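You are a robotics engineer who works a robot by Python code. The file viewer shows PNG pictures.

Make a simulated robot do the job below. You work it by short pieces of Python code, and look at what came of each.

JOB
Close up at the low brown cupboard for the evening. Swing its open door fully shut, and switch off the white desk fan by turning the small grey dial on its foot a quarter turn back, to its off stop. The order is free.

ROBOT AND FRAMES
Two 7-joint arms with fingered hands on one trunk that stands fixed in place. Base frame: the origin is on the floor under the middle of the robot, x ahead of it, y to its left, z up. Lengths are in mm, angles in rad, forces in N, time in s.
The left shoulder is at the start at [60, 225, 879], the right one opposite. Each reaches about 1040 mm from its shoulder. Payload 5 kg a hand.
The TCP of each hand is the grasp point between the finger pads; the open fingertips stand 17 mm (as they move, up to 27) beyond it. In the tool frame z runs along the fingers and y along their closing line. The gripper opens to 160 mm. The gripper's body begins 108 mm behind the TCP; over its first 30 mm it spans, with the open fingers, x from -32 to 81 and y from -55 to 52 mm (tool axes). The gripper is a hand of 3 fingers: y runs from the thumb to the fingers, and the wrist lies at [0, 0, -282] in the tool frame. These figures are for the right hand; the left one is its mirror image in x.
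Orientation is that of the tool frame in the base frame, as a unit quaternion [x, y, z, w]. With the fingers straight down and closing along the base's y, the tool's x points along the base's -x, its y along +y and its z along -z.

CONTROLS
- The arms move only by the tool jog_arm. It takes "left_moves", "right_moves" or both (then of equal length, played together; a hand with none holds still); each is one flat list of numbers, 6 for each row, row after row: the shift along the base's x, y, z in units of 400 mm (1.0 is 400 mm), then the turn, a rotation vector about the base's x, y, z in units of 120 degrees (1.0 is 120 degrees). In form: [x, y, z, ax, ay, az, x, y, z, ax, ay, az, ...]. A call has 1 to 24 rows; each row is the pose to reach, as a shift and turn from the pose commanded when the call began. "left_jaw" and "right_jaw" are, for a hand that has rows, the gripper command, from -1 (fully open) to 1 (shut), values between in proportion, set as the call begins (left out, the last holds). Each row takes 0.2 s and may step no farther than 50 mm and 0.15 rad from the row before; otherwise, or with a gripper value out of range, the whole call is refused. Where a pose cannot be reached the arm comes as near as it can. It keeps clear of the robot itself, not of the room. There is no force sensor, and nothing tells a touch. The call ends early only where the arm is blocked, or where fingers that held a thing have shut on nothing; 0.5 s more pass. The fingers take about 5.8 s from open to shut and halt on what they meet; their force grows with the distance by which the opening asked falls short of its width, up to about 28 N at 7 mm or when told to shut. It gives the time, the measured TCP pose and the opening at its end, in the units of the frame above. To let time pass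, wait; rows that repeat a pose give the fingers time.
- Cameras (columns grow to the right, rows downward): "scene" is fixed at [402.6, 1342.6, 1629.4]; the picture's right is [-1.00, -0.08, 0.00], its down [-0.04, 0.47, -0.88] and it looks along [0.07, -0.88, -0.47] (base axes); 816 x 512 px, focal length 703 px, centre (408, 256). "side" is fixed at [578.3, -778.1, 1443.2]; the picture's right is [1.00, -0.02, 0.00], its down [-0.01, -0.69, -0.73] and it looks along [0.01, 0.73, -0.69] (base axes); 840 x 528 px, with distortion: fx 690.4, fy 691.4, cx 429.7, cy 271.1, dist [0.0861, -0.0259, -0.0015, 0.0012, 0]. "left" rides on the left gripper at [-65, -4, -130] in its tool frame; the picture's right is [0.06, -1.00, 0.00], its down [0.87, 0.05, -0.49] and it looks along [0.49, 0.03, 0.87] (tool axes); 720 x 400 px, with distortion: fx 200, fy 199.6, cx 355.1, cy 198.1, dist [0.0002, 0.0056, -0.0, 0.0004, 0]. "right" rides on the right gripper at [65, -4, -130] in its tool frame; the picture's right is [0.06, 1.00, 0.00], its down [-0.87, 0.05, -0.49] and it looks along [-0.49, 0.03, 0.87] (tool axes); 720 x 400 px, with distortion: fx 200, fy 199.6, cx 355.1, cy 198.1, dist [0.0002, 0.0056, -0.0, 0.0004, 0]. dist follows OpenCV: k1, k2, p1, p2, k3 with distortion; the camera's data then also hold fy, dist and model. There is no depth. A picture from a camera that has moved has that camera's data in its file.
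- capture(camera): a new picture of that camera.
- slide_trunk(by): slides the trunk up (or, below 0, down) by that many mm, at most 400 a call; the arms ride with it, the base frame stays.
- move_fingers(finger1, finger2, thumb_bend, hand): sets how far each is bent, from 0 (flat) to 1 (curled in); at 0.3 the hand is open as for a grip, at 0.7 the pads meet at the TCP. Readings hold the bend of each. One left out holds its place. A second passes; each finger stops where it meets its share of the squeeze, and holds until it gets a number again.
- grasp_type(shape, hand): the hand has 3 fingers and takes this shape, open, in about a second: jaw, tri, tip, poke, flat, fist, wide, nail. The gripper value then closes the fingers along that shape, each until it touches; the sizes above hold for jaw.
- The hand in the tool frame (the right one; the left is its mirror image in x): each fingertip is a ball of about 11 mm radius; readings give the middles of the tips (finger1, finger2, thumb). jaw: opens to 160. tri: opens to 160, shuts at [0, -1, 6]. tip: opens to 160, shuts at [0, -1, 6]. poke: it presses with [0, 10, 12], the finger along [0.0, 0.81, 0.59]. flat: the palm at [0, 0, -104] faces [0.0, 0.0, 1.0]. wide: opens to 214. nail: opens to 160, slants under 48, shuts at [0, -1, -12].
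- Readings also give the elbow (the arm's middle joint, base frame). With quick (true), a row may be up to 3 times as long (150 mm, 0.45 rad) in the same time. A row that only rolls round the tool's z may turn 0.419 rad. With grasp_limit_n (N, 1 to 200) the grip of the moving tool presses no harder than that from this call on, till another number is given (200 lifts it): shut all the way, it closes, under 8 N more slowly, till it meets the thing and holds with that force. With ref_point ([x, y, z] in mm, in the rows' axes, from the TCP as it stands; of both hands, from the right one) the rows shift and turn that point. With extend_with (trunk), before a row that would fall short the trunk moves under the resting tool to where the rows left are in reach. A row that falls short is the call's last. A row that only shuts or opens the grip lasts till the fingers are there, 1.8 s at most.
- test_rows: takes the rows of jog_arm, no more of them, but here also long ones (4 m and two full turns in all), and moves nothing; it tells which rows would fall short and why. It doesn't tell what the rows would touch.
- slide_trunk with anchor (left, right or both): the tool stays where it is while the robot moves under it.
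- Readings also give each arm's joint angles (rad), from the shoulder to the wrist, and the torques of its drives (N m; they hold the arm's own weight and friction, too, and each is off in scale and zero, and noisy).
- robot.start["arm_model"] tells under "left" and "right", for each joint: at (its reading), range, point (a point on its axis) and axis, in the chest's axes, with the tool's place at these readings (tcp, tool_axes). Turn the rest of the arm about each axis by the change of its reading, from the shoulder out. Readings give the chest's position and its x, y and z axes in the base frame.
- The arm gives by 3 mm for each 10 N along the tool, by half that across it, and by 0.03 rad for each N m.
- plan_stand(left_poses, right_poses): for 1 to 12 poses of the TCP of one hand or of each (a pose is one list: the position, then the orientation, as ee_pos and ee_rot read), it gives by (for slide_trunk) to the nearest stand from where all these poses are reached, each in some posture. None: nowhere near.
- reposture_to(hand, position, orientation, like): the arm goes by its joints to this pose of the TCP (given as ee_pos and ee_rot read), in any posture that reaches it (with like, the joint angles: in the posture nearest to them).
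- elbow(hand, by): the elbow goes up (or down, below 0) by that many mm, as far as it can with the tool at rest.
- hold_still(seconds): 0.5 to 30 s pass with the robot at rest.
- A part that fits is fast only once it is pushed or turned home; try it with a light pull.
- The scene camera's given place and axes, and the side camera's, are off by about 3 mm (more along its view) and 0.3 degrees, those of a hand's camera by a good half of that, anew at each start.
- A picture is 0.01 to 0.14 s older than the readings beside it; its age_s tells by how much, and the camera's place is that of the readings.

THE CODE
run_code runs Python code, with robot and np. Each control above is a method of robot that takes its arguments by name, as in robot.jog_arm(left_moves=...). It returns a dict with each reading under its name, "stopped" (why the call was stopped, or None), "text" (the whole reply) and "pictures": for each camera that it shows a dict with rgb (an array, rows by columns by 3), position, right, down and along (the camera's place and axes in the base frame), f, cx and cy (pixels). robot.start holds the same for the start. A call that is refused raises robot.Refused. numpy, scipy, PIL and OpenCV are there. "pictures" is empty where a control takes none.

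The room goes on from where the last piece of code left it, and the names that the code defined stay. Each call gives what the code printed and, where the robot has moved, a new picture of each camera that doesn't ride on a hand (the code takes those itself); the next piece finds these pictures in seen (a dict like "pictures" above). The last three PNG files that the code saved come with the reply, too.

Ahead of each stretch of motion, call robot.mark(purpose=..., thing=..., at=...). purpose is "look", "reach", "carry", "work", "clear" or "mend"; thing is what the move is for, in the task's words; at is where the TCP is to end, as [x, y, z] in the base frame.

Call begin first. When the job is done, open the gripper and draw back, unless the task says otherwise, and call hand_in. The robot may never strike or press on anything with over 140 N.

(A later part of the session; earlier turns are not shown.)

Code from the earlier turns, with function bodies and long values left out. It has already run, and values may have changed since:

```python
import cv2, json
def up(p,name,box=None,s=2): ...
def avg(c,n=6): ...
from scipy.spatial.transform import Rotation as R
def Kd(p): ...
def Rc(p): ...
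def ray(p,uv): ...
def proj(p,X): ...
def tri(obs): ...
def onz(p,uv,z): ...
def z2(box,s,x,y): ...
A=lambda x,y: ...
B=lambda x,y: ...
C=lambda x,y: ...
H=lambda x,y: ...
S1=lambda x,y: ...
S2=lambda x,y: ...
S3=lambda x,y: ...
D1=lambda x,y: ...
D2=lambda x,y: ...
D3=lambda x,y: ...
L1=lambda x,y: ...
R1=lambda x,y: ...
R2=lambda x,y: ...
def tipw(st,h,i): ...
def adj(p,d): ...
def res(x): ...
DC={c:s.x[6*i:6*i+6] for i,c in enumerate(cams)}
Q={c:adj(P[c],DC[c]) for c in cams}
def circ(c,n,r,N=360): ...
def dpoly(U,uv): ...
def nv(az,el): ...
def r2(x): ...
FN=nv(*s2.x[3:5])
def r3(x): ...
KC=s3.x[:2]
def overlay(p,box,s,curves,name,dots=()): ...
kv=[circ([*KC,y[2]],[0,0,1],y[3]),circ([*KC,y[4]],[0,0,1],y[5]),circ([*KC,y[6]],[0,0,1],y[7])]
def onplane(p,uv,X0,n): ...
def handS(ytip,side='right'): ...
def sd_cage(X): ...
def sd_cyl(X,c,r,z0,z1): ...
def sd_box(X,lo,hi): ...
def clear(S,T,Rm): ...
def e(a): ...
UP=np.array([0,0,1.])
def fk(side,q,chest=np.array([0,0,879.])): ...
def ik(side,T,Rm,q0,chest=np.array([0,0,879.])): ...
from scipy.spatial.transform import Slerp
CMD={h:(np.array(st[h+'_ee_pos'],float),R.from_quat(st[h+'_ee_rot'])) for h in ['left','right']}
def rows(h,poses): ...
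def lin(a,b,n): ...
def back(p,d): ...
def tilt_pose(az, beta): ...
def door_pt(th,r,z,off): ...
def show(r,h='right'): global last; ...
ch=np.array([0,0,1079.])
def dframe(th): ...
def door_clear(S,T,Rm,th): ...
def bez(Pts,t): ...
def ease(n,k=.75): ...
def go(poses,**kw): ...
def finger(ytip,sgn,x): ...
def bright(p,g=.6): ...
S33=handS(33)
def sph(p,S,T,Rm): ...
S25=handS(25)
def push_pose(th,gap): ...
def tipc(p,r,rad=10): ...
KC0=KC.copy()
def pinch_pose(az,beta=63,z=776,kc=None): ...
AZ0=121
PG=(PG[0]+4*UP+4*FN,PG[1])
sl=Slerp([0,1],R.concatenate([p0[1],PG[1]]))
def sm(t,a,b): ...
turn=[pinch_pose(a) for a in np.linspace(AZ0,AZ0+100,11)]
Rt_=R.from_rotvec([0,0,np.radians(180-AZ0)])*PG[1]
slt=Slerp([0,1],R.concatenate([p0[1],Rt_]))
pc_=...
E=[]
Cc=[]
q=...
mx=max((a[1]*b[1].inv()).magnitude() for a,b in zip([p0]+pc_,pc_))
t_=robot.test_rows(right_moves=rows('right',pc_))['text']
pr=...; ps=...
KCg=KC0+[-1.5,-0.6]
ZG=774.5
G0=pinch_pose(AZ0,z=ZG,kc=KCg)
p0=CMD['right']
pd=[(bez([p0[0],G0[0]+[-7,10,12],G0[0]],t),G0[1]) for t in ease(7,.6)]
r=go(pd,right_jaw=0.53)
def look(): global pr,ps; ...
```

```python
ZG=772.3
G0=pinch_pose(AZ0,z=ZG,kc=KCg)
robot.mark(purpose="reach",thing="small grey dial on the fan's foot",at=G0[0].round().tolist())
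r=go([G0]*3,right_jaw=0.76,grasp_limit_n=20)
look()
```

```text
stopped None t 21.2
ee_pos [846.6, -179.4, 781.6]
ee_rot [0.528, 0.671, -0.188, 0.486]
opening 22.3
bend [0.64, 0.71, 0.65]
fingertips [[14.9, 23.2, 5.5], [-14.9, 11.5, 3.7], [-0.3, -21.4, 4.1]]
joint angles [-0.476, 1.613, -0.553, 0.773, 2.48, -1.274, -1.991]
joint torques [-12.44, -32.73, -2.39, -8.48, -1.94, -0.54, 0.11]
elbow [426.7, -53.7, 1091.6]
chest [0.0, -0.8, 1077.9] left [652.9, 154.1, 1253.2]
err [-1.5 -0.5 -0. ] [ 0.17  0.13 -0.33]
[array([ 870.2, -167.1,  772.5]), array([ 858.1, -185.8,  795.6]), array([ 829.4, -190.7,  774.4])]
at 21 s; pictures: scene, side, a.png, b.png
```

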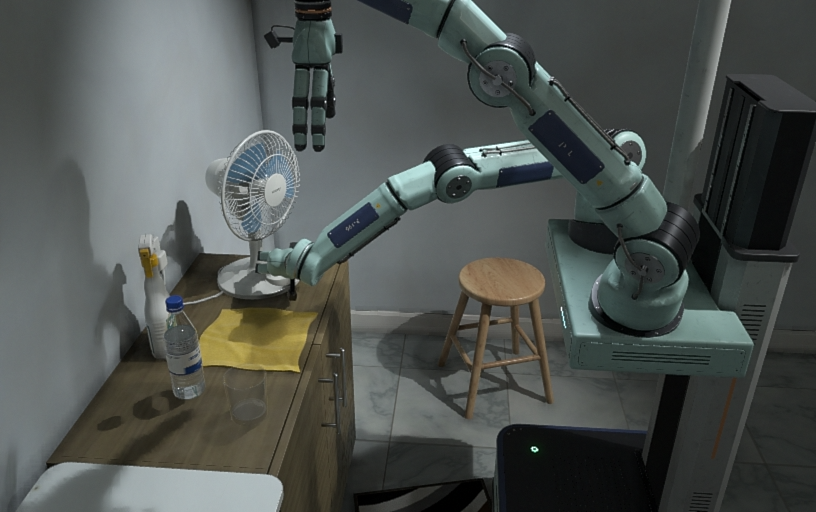

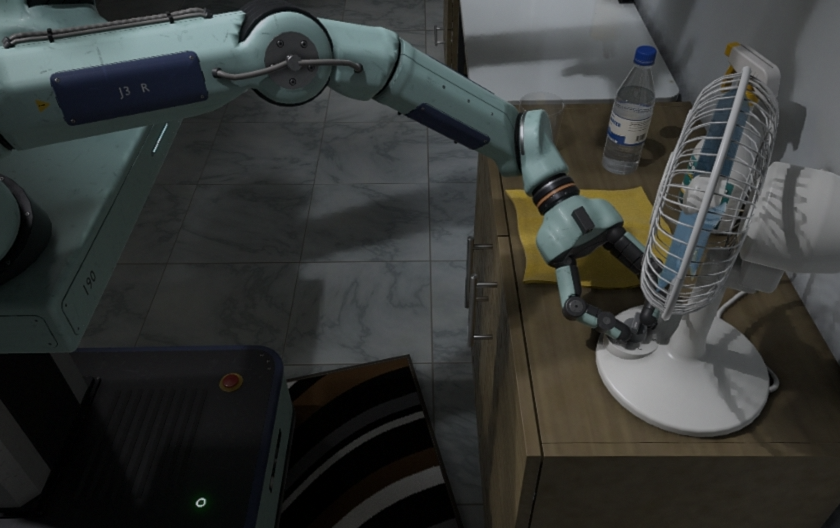

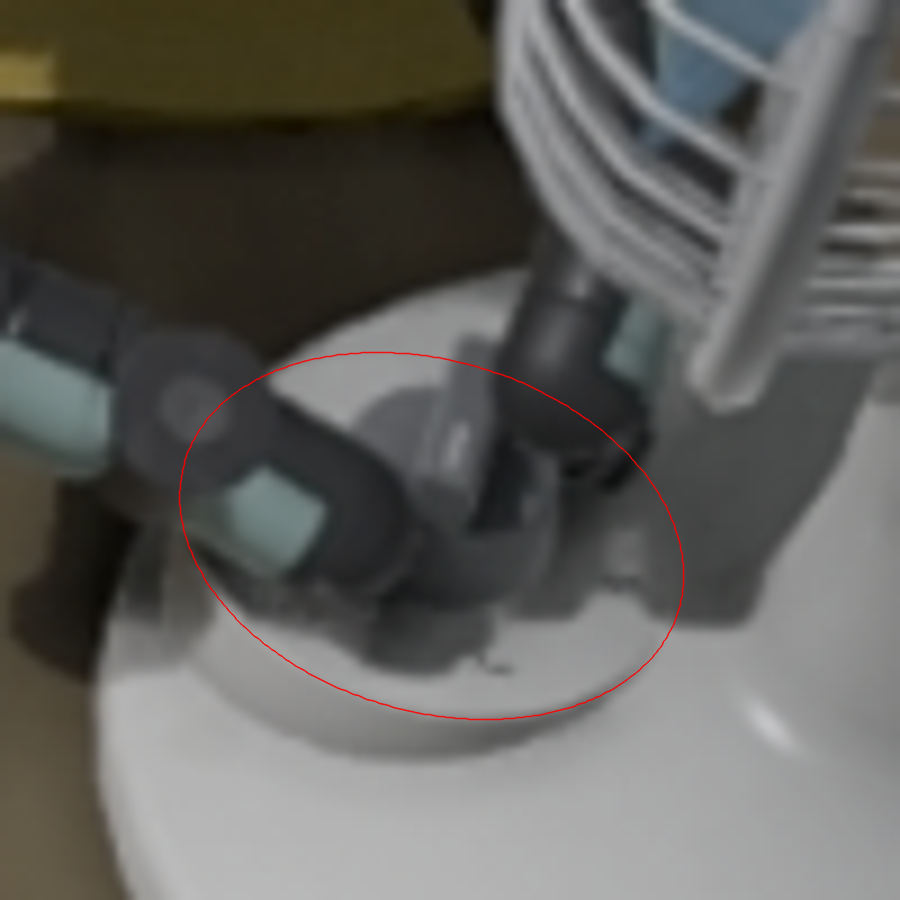

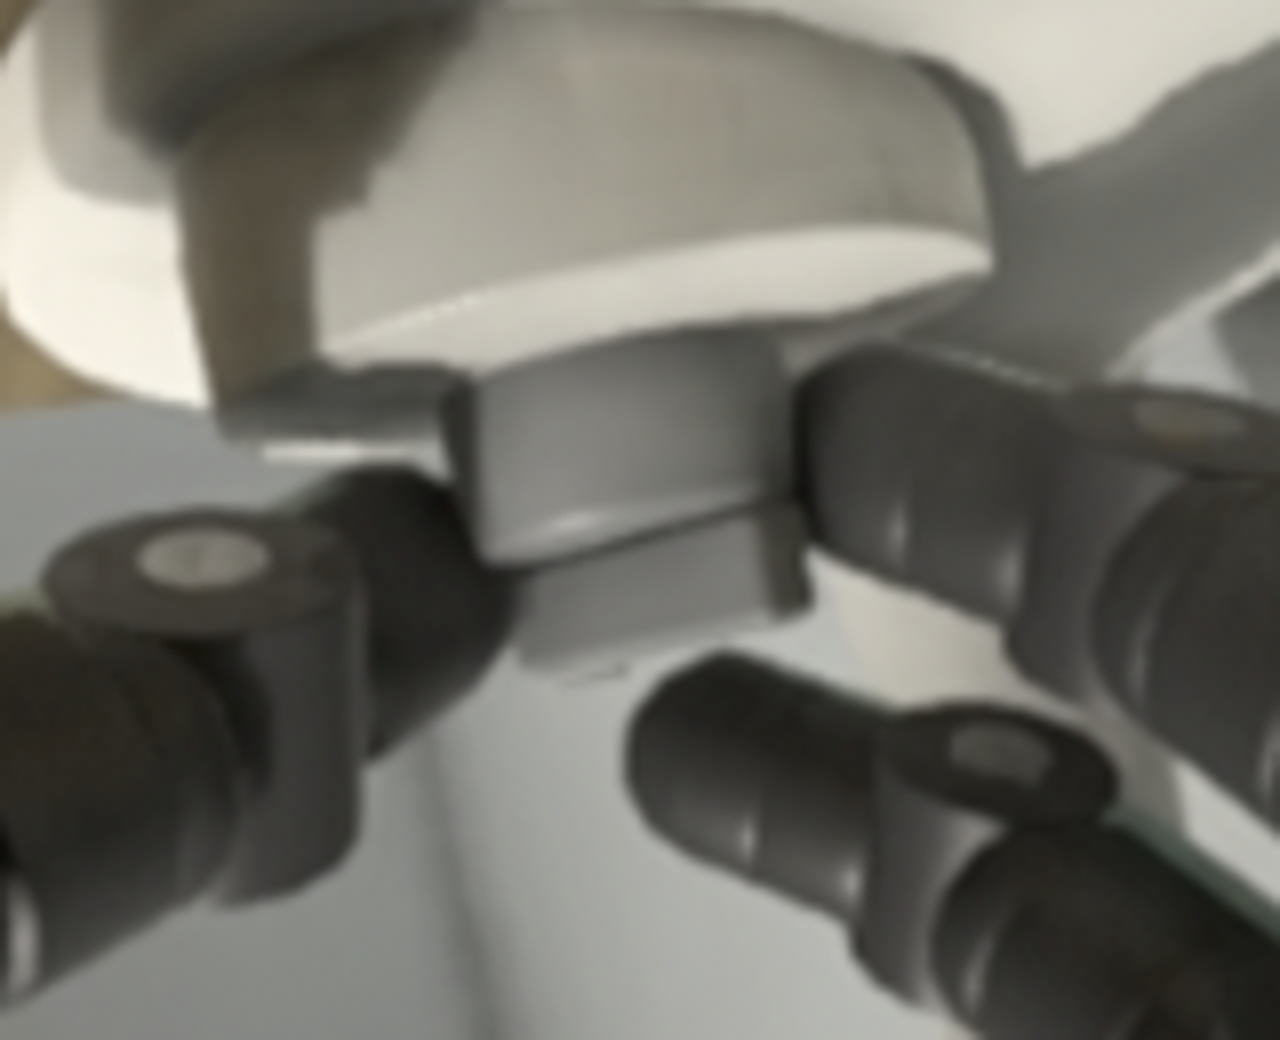

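```python
tp=lambda a:pinch_pose(AZ0+a,z=ZG,kc=KCg)
t_=robot.test_rows(right_moves=rows('right',[tp(a) for a in np.linspace(4,96,24)]))['text'];print(t_)
if t_.startswith('every'):
    robot.mark(purpose="work",thing="small grey dial on the fan's foot",at=tp(90)[0].round().tolist())
    r=go([tp(25*t) for t in ease(7,.4)])
    look()
```

```text
every row is in reach
right fingertips at the last pose, as now bent (base frame): [[836.0, -158.0, 773.0], [855.0, -169.0, 796.0], [863.0, -196.0, 775.0]]
stopped None t 23.1
ee_pos [848.7, -179.0, 783.2]
ee_rot [0.368, 0.77, -0.078, 0.515]
opening 20.8
bend [0.64, 0.68, 0.64]
fingertips [[15.6, 22.0, 5.9], [-14.7, 15.9, 5.6], [0.3, -23.1, 5.1]]
joint angles [-0.684, 1.497, -0.817, 1.377, 1.747, -0.548, -1.677]
joint torques [-10.79, -27.41, -4.7, -5.56, -0.62, -0.76, 0.18]
elbow [390.2, -7.0, 1159.7]
chest [0.9, -0.5, 1077.3] left [652.9, 154.0, 1253.1]
err [0.7 0.9 1.6] [ 0.01  0.24 -0.09]
[array([ 864.2, -158.6,  772.9]), array([ 866. , -177.6,  797.3]), array([ 837.4, -198. ,  774.6])]
at 23 s; pictures: scene, side, a.png, b.png
```

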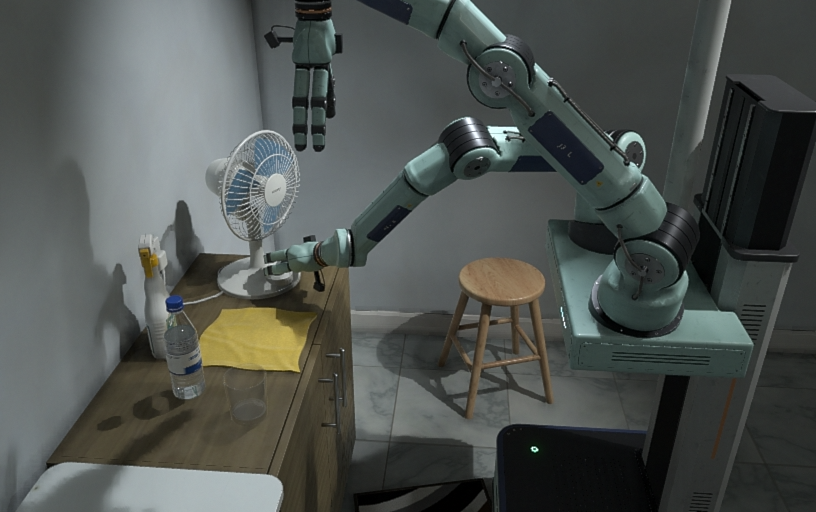

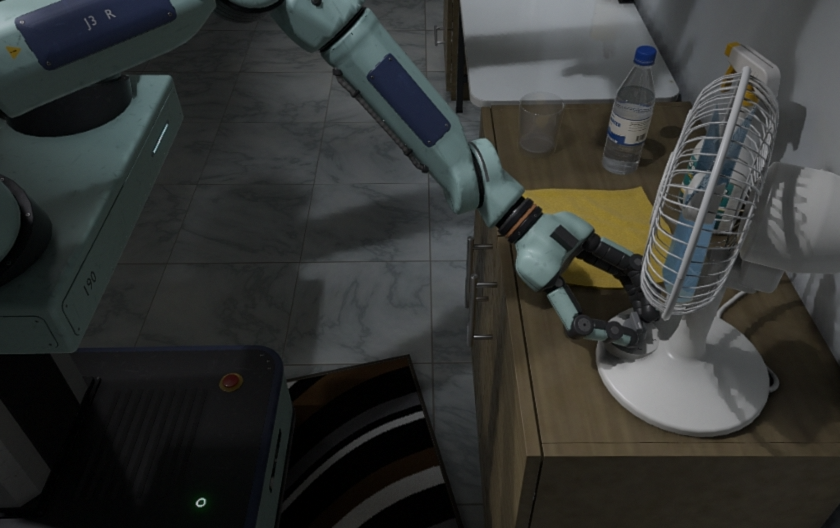

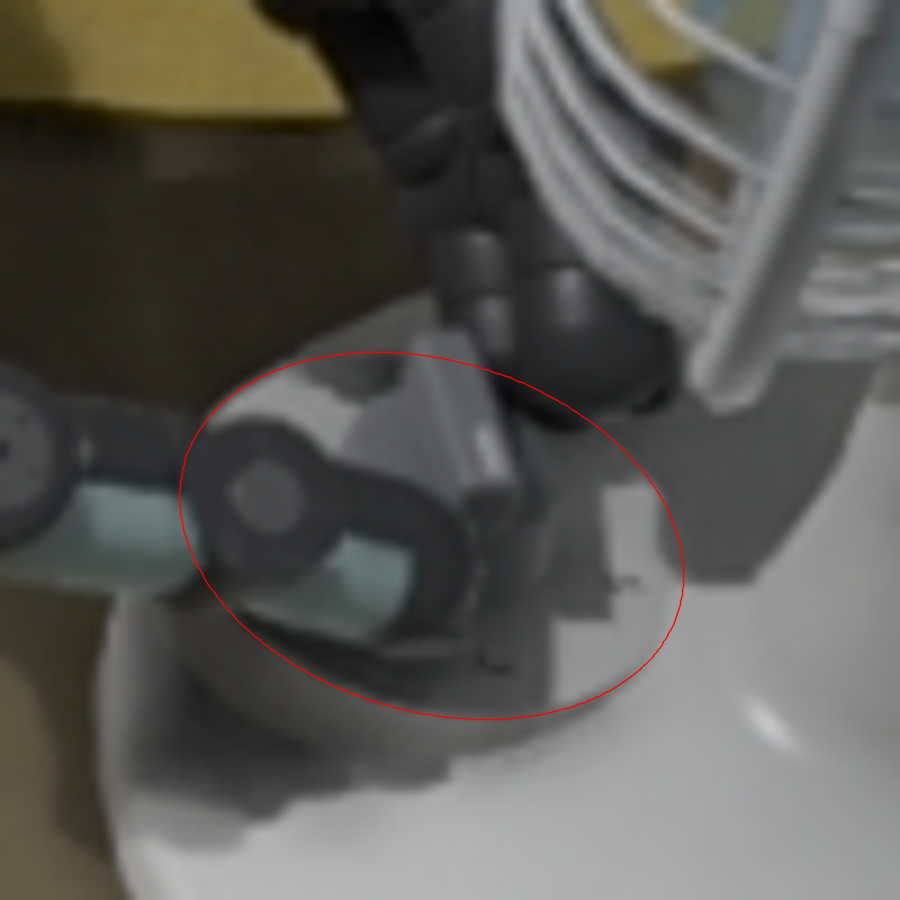

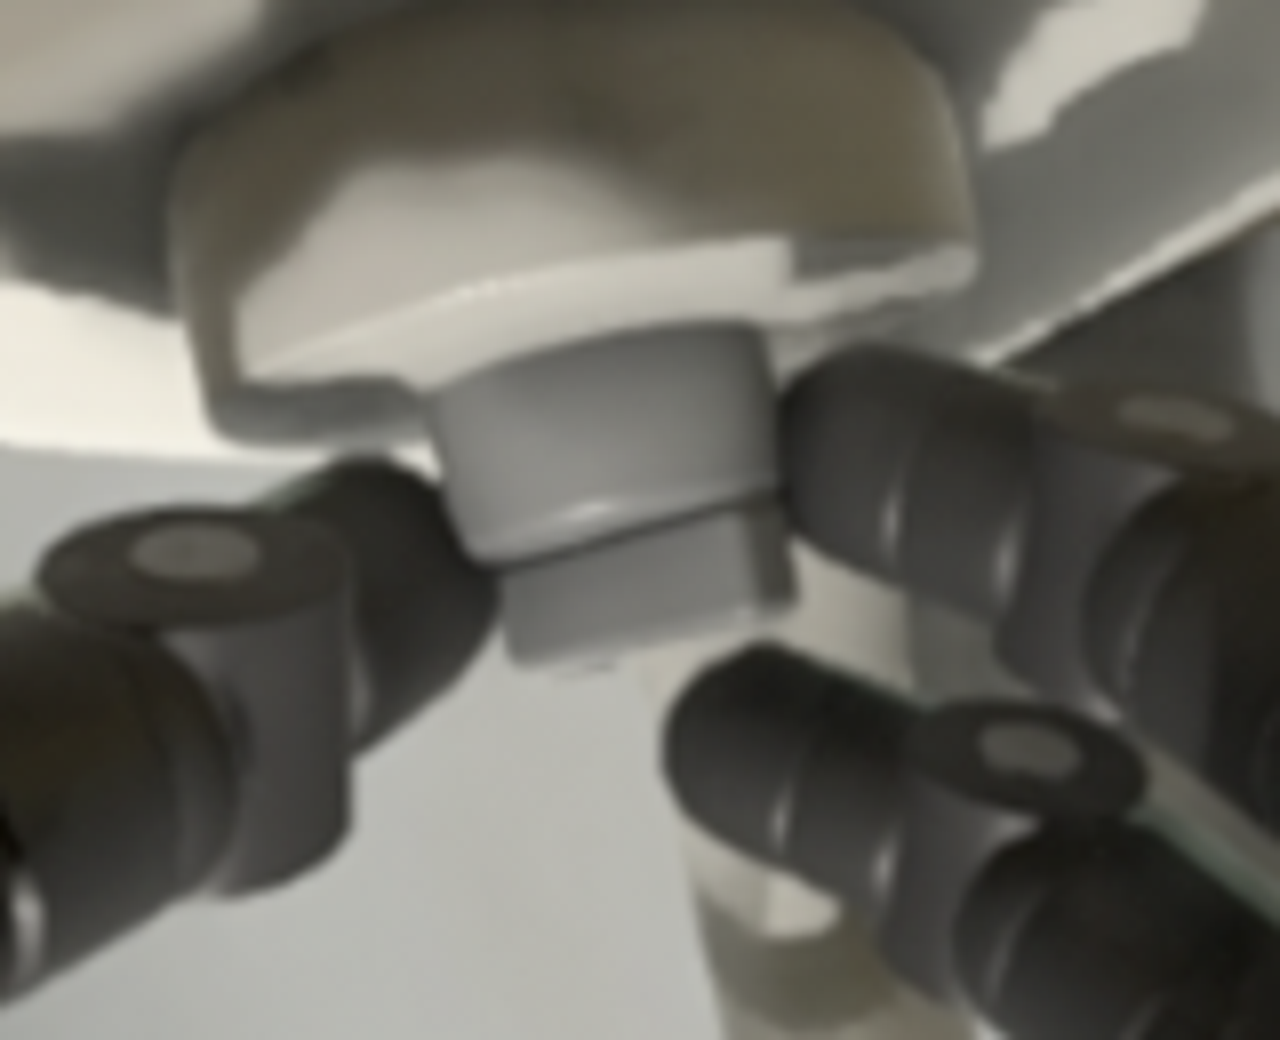

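```python
robot.mark(purpose="work",thing="small grey dial on the fan's foot",at=tp(93)[0].round().tolist())
r=go([tp(25+68*t) for t in ease(19,.6)])
look()
up(bright(ps,.8),'c.png',(595,295,675,370),s=12)
```

```text
stopped None t 27.7
ee_pos [850.2, -181.1, 782.3]
ee_rot [-0.126, 0.842, 0.224, 0.474]
opening 20.7
bend [0.64, 0.68, 0.65]
fingertips [[15.6, 22.0, 5.9], [-14.7, 15.9, 5.6], [0.3, -23.1, 5.1]]
joint angles [-0.056, 1.164, -0.485, 1.473, -0.747, -0.984, -0.48]
joint torques [-11.27, -25.5, 2.73, -4.04, -0.48, -1.59, 0.17]
elbow [441.9, -262.9, 1201.6]
chest [0.1, -0.3, 1078.6] left [653.2, 154.0, 1253.1]
err [0.5 0.7 0.7] [-0.08 -0.35 -0.06]
[array([ 837.1, -159.1,  772. ]), array([ 855.2, -164.5,  796.4]), array([ 863.6, -198.6,  773.8])]
at 28 s; pictures: scene, side, a.png, b.png, c.png
```

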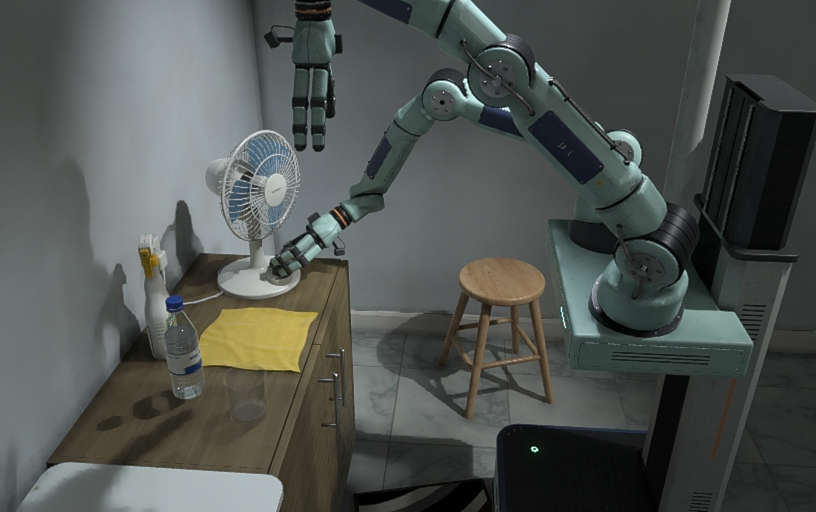

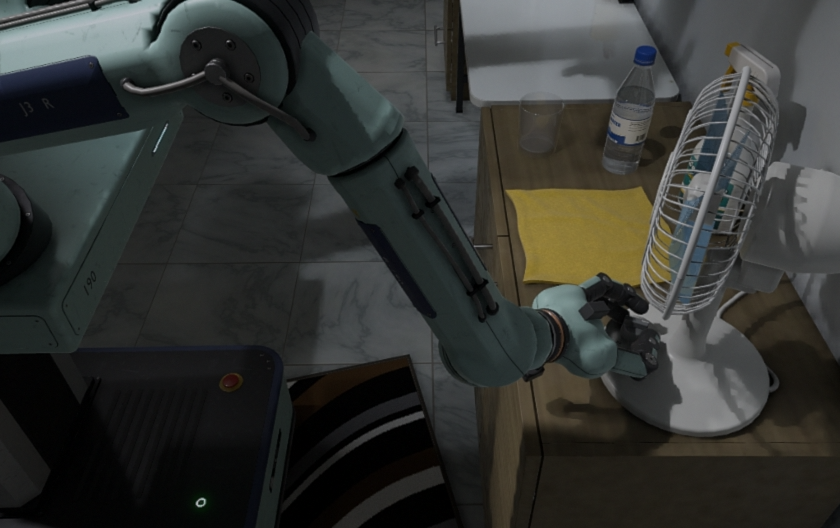

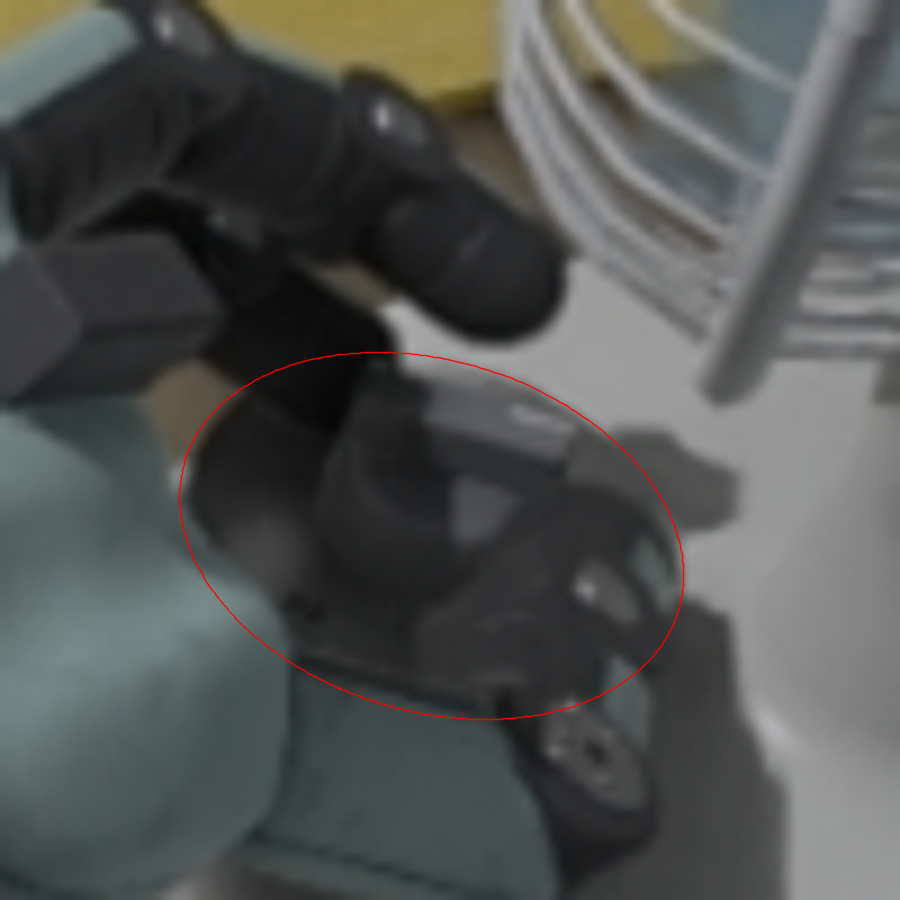

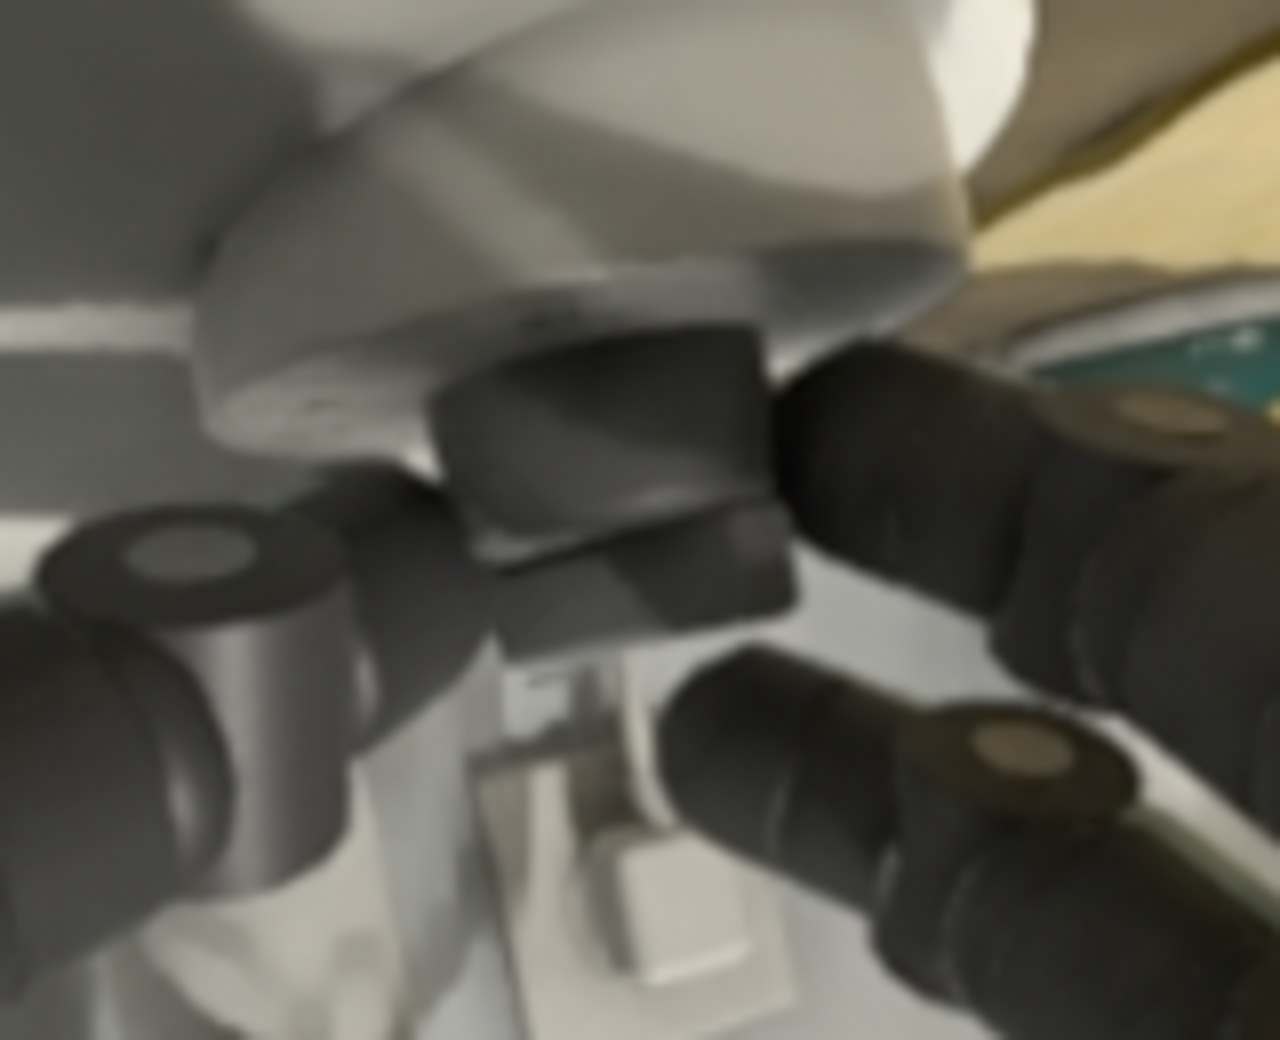

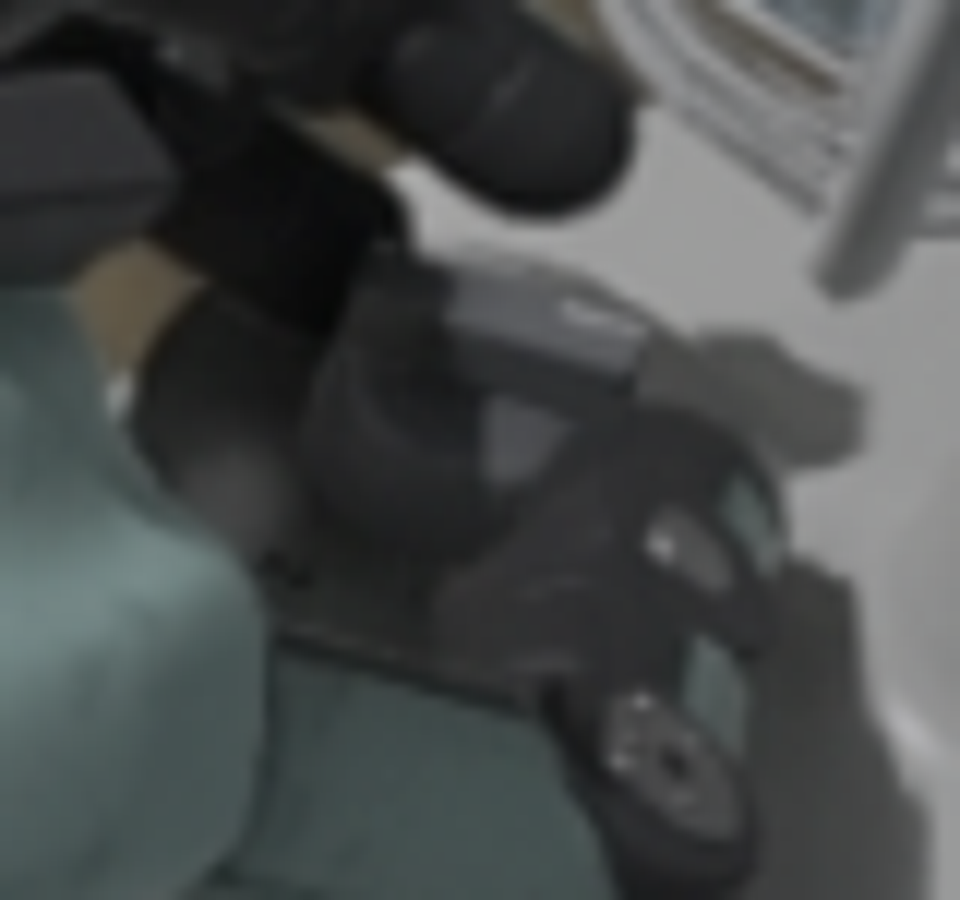

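```python
def azm(a,b,z,p=None):
    p=p or ps; o1,v1=ray(p,a);o2,v2=ray(p,b); d=(o2+v2*(z-o2[2])/v2[2])-(o1+v1*(z-o1[2])/v1[2]); return np.degrees(np.arctan2(d[1],d[0]))
print('now edge',azm(B(445,320),B(635,375),786),azm(B(485,390),B(575,418),774))
print('start edge',azm(B(492,207),B(440,385),786),azm(B(562,222),B(512,400),786))
def ridge(az,c):
    d=e(az);n=e(az+90);c=np.r_[c,0]
    L=[[-14,-3.6],[14,-3.6],[14,3.6],[-14,3.6],[-14,-3.6]]
    return [np.array([c+a*d+b*n+786*UP for a,b in L])]
# shift of the fan in the side picture, by patches
def shift(a,b,box):
    g=lambda p:cv2.cvtColor(p['rgb'],cv2.COLOR_RGB2GRAY).astype(np.float32)[box[1]:box[3],box[0]:box[2]]
    W=np.eye(2,3,dtype=np.float32);cc,W=cv2.findTransformECC(g(a),g(b),W,cv2.MOTION_TRANSLATION);return W[:,2].round(2),round(cc,2)
for nm,bx in dict(motor=(790,150,838,290),rimtop=(725,62,765,90),rimbot=(655,300,690,322),footback=(745,355,785,415),bottle=(625,40,665,80)).items(): print(nm,shift(Q['side'],ps,bx))
pc=adj(avg('scene'),DC['scene'])
for nm,bx in dict(motor=(200,152,222,200),hub=(263,172,289,208),foot=(212,265,240,300)).items(): print(nm,shift(Q['scene'],pc,bx))
overlay(bright(ps,.6),(615,305,660,345),20,ridge(-24.8,KC0),'a.png')
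overlay(bright(Q['side'],.6),(615,305,660,345),20,ridge(-114.8,KC0),'b.png')
up(bright(pr,.5),'c.png',(320,140,400,205),s=14)
```

```text
now edge -23.965314379529865 -25.47429386456251
start edge -113.94649637276902 -113.85933755420561
motor (array([-0.21,  0.09], dtype=float32), 0.98)
rimtop (array([0.08, 0.03], dtype=float32), 0.98)
rimbot (array([-0.54,  0.18], dtype=float32), 0.85)
footback (array([0.51, 0.12], dtype=float32), 0.94)
bottle (array([-0.06,  0.18], dtype=float32), 0.91)
motor (array([ 0.44, -5.02], dtype=float32), 0.78)
hub (array([ 0.18, -0.25], dtype=float32), 0.95)
foot (array([-0.13,  0.29], dtype=float32), 0.98)
at 30 s; pictures: a.png, b.png, c.png
```

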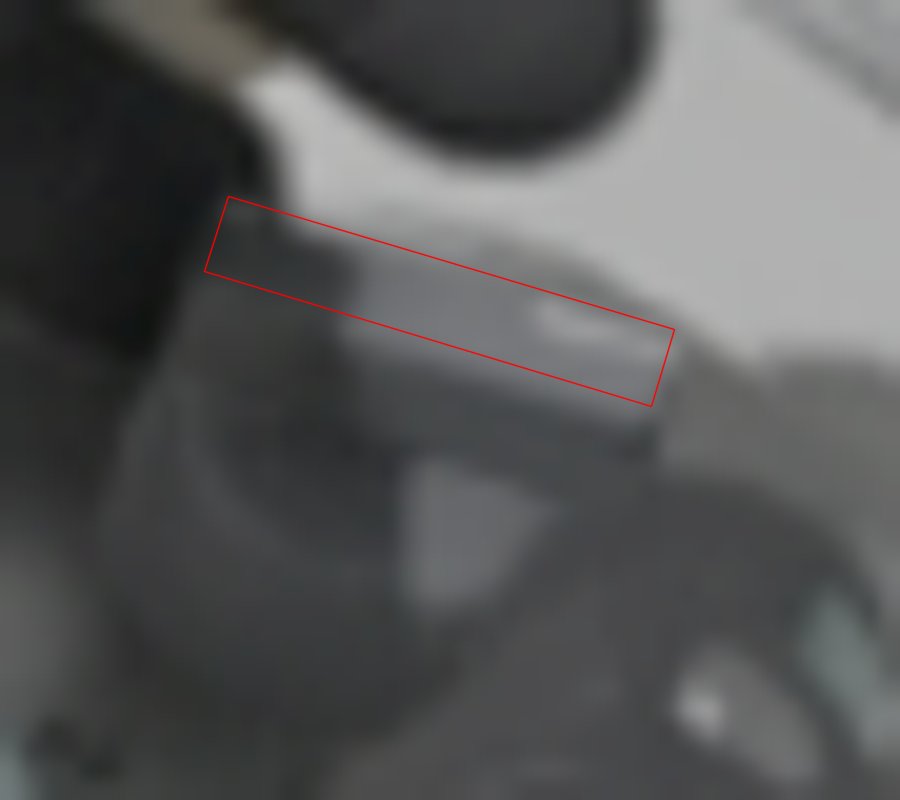

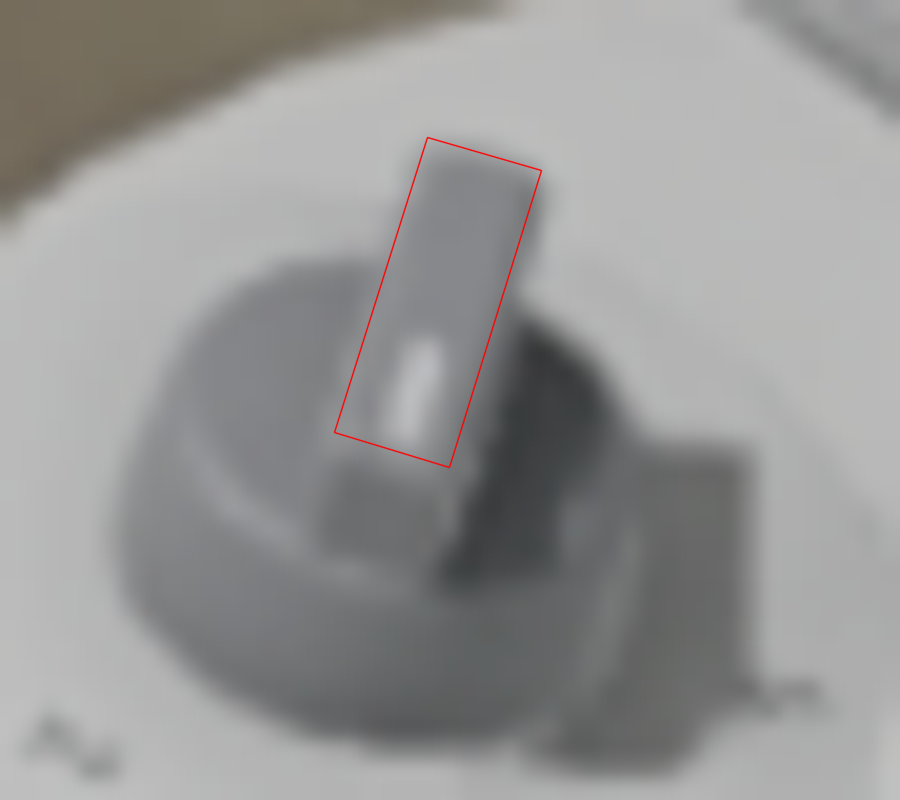

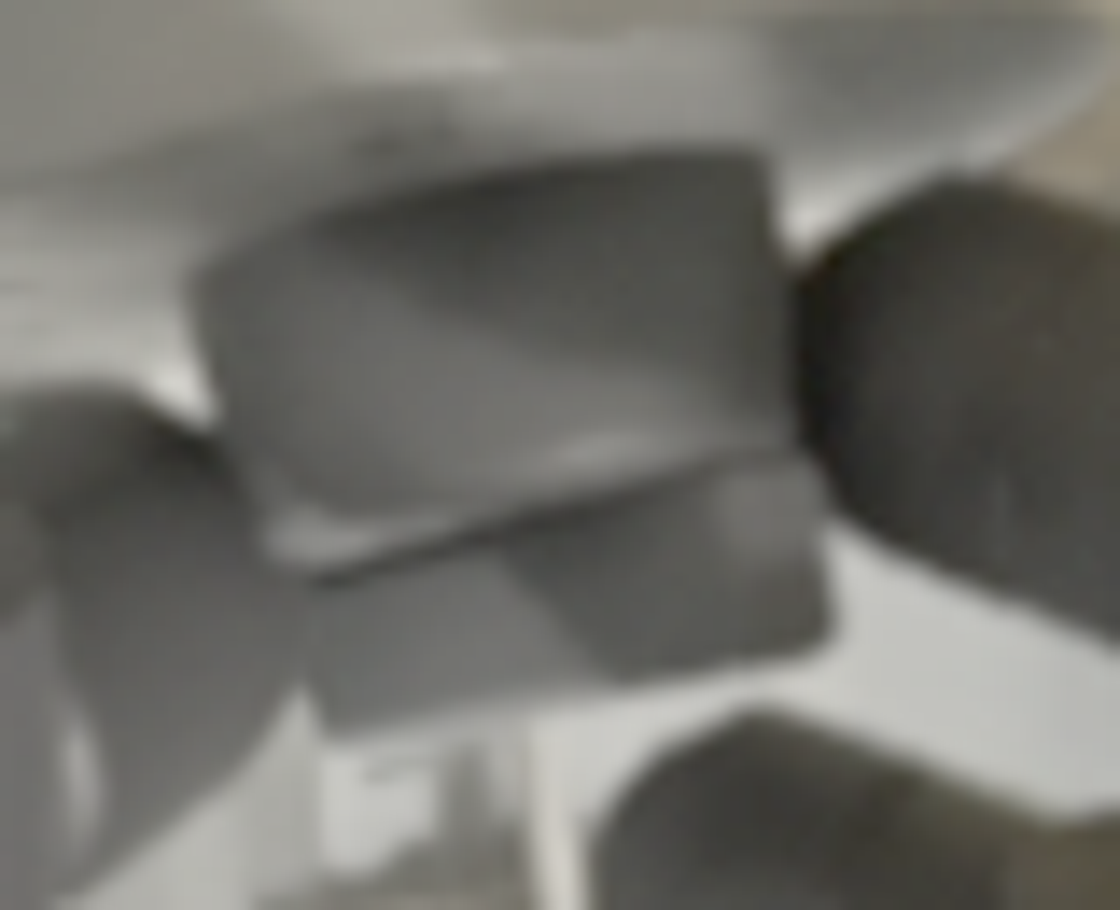

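```python
p0=tp(94.5);Tend=np.array([620,-270,900.])
pw=[tp(94),tp(94.5)]+[(bez([p0[0],p0[0]+[-60,-12,45],Tend],t),p0[1]) for t in ease(22,.6)]
out=[]
for i,(T,Rm) in enumerate(pw):
    out.append(list(clear(handS(min(91,23+2.8*(i+2))),T,Rm).values()))
out=np.array(out);print(out.T)
t_=robot.test_rows(right_moves=rows('right',pw))['text'];print(t_)
if t_.startswith('every') and out[:,0].min()>18 and out[:,1].min()>7:
    robot.mark(purpose="clear",thing="small grey dial on the fan's foot",at=Tend.tolist())
    r=go(pw,right_jaw=-1)
    ps=adj(avg('side'),DC['side']);pl=adj(avg('left'),DC['left'])
    overlay(bright(ps,.7),(605,300,665,355),16,ridge(-24.8,KC0),'a.png')
    up(bright(ps,.7),'b.png',(605,300,665,355),s=16)
    up(bright(pl),'c.png',(280,40,600,160),s=5)
```

```text
[[ 31.   31.   32.   33.   36.   39.   44.   49.   56.   58.   59.   61.   64.   70.   76.   84.   93.  103.  113.  123.  134.  143.  151.  157. ]
 [ 14.   13.   14.   17.   21.   26.   32.   40.   49.   60.   71.   84.   98.  113.  128.  144.  161.  177.  193.  208.  221.  234.  244.  252. ]
 [  0.9   0.2   1.4   3.3   6.    9.7  14.5  20.5  28.1  37.2  47.9  60.1  73.7  88.4 104.1 120.4 137.1 153.7 170.  185.6 200.  212.9 223.7 232.1]
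 [ 38.   38.   40.   43.   45.   48.   52.   56.   61.   66.   72.   78.   84.   90.   97.  103.  109.  116.  122.  127.  132.  137.  142.  147. ]]
every row is in reach
right fingertips at the last pose, as now bent (base frame): [[607.0, -247.0, 891.0], [625.0, -254.0, 915.0], [634.0, -285.0, 892.0]]
stopped None t 36.5
ee_pos [621.4, -267.6, 900.4]
ee_rot [-0.134, 0.843, 0.23, 0.468]
opening 159.6
bend [0.3, 0.3, 0.3]
fingertips [[14.6, 90.9, 7.0], [-14.7, 89.8, 6.8], [0.3, -93.0, 5.1]]
joint angles [-0.04, 0.627, -0.654, 2.225, -0.864, -1.246, -0.67]
joint torques [-6.2, -18.8, 1.44, -2.63, 0.18, -1.25, 0.21]
elbow [319.8, -341.5, 1361.3]
chest [-0.1, -0.3, 1078.9] left [652.9, 153.9, 1253.1]
err [1.4 2.4 0.4] [-0.05  0.16 -0.32]
at 37 s; pictures: scene, side, a.png, b.png, c.png
```

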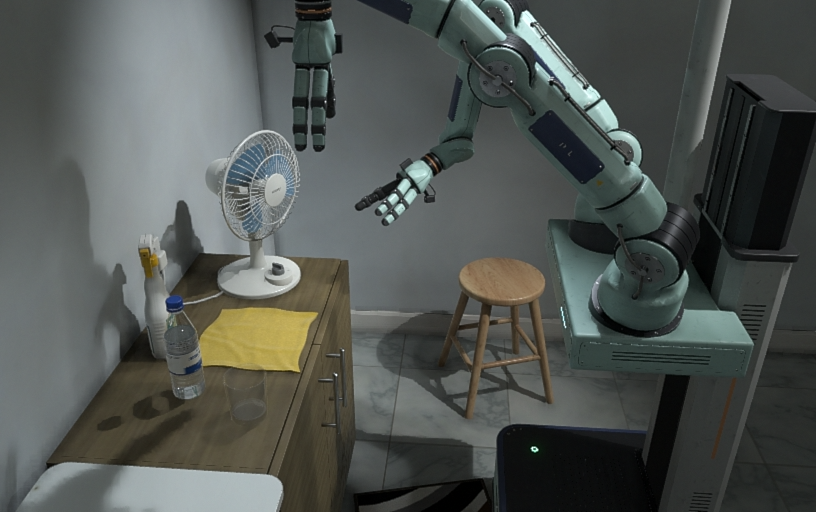

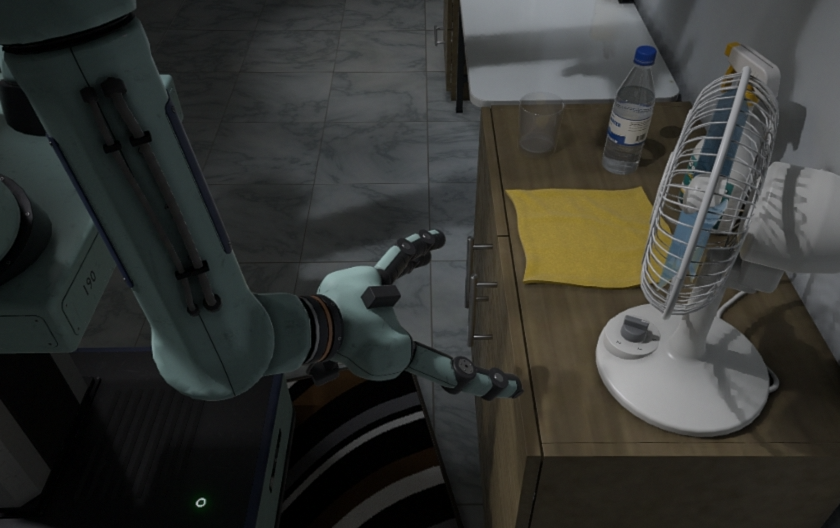

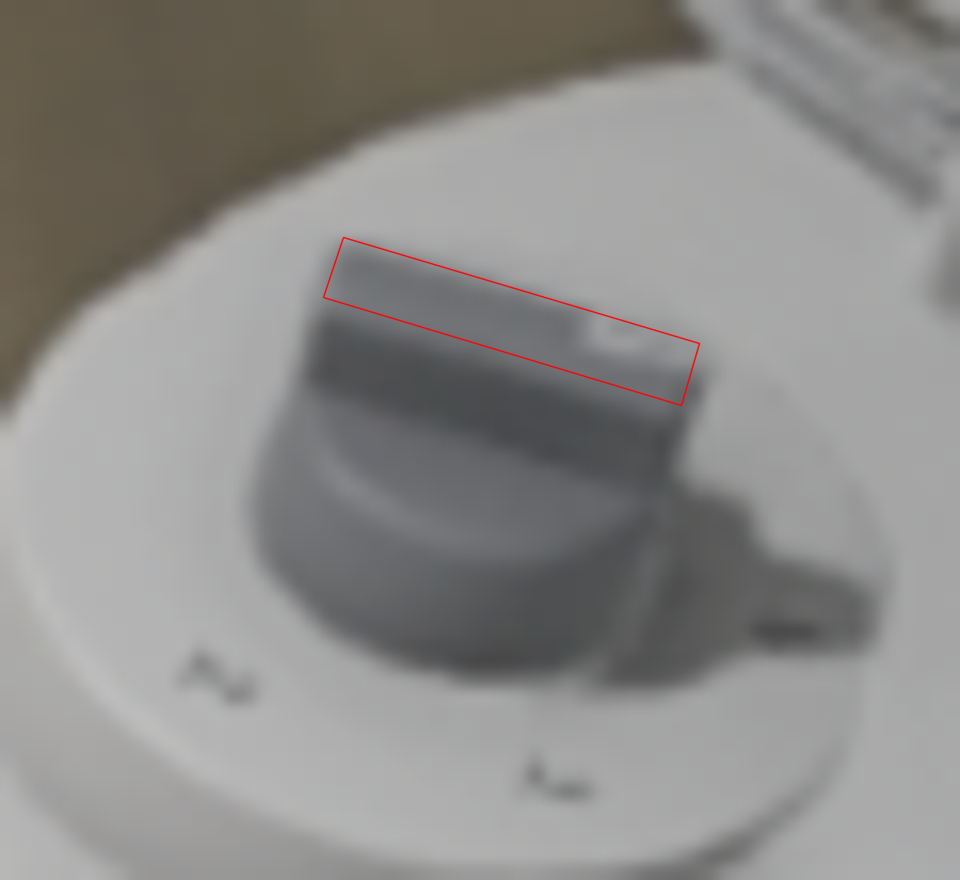

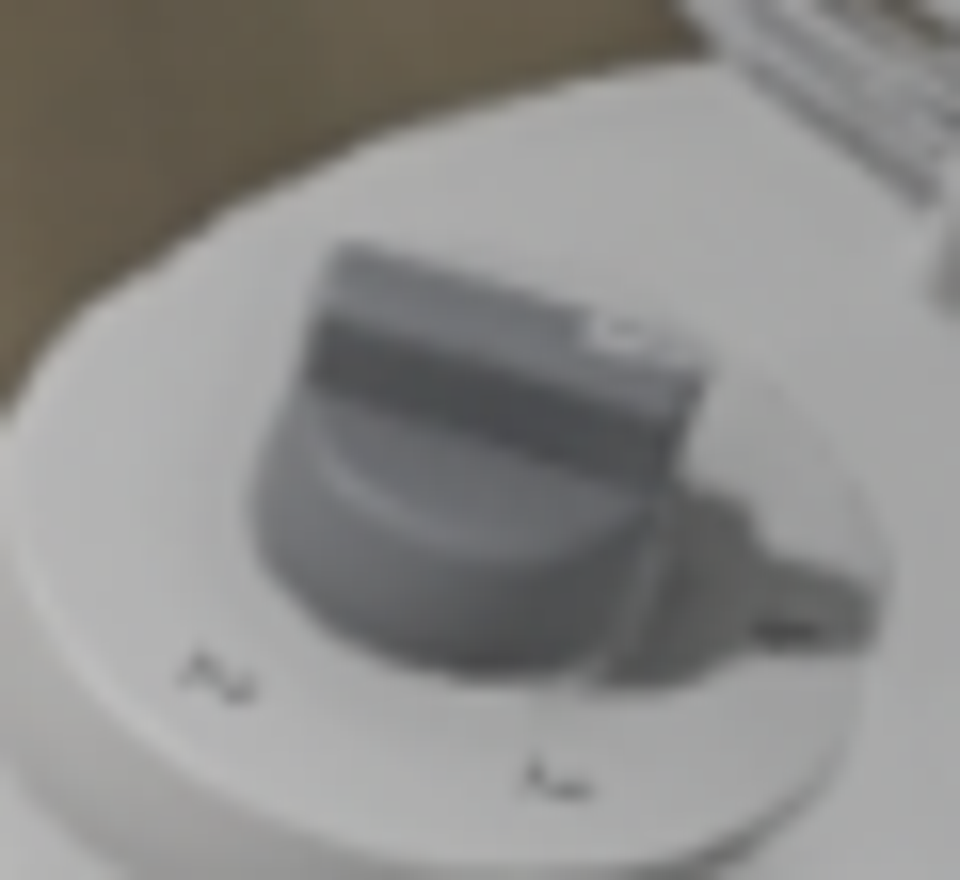

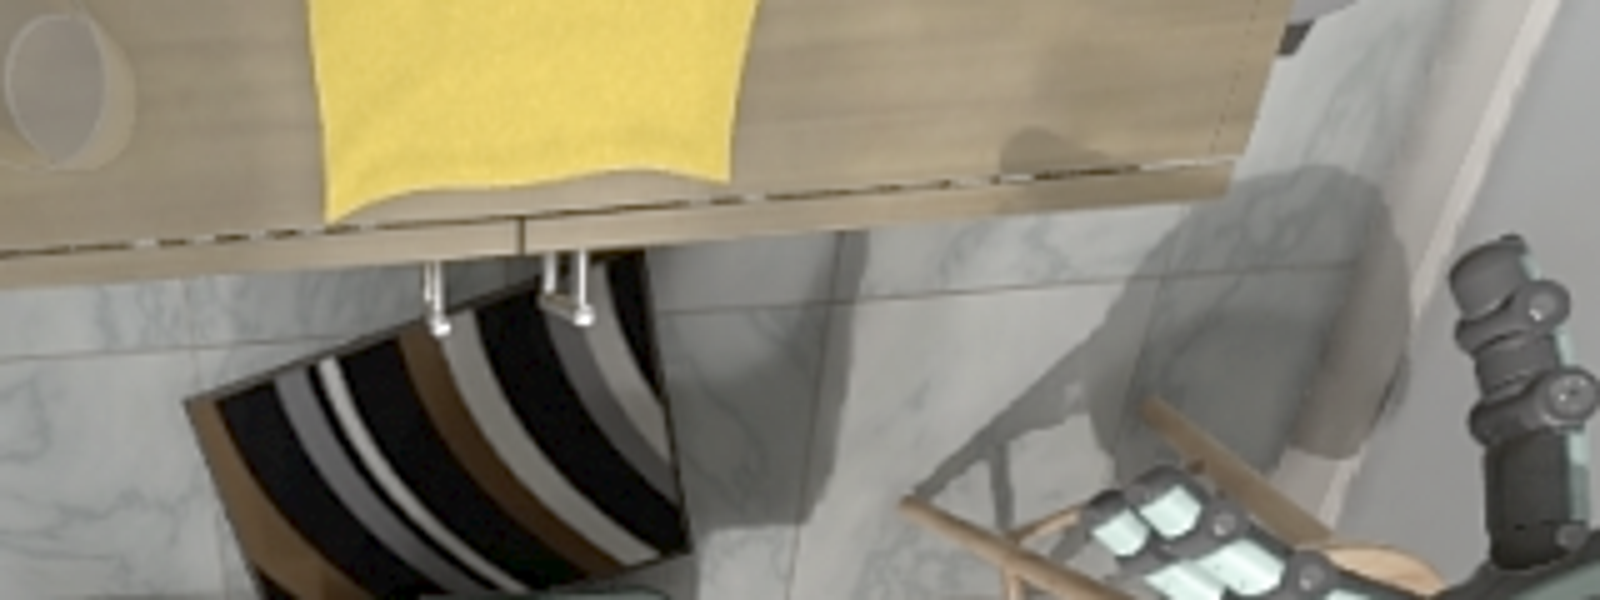

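```python
a=avg('scene');r=robot.hold_still(seconds=1.3);b=avg('scene')
im=np.hstack([a['rgb'][120:305,195:315],b['rgb'][120:305,195:315]])
up(im,'a.png',s=5)
print(np.abs(a['rgb'][135:235,222:298].astype(float)-b['rgb'][135:235,222:298]).mean(),r['clock'])
up(bright(avg('side')),'b.png',(470,200,540,290),s=10)
```

```text
0.3993421052631579 37.8
at 38 s; pictures: scene, side, a.png, b.png
```

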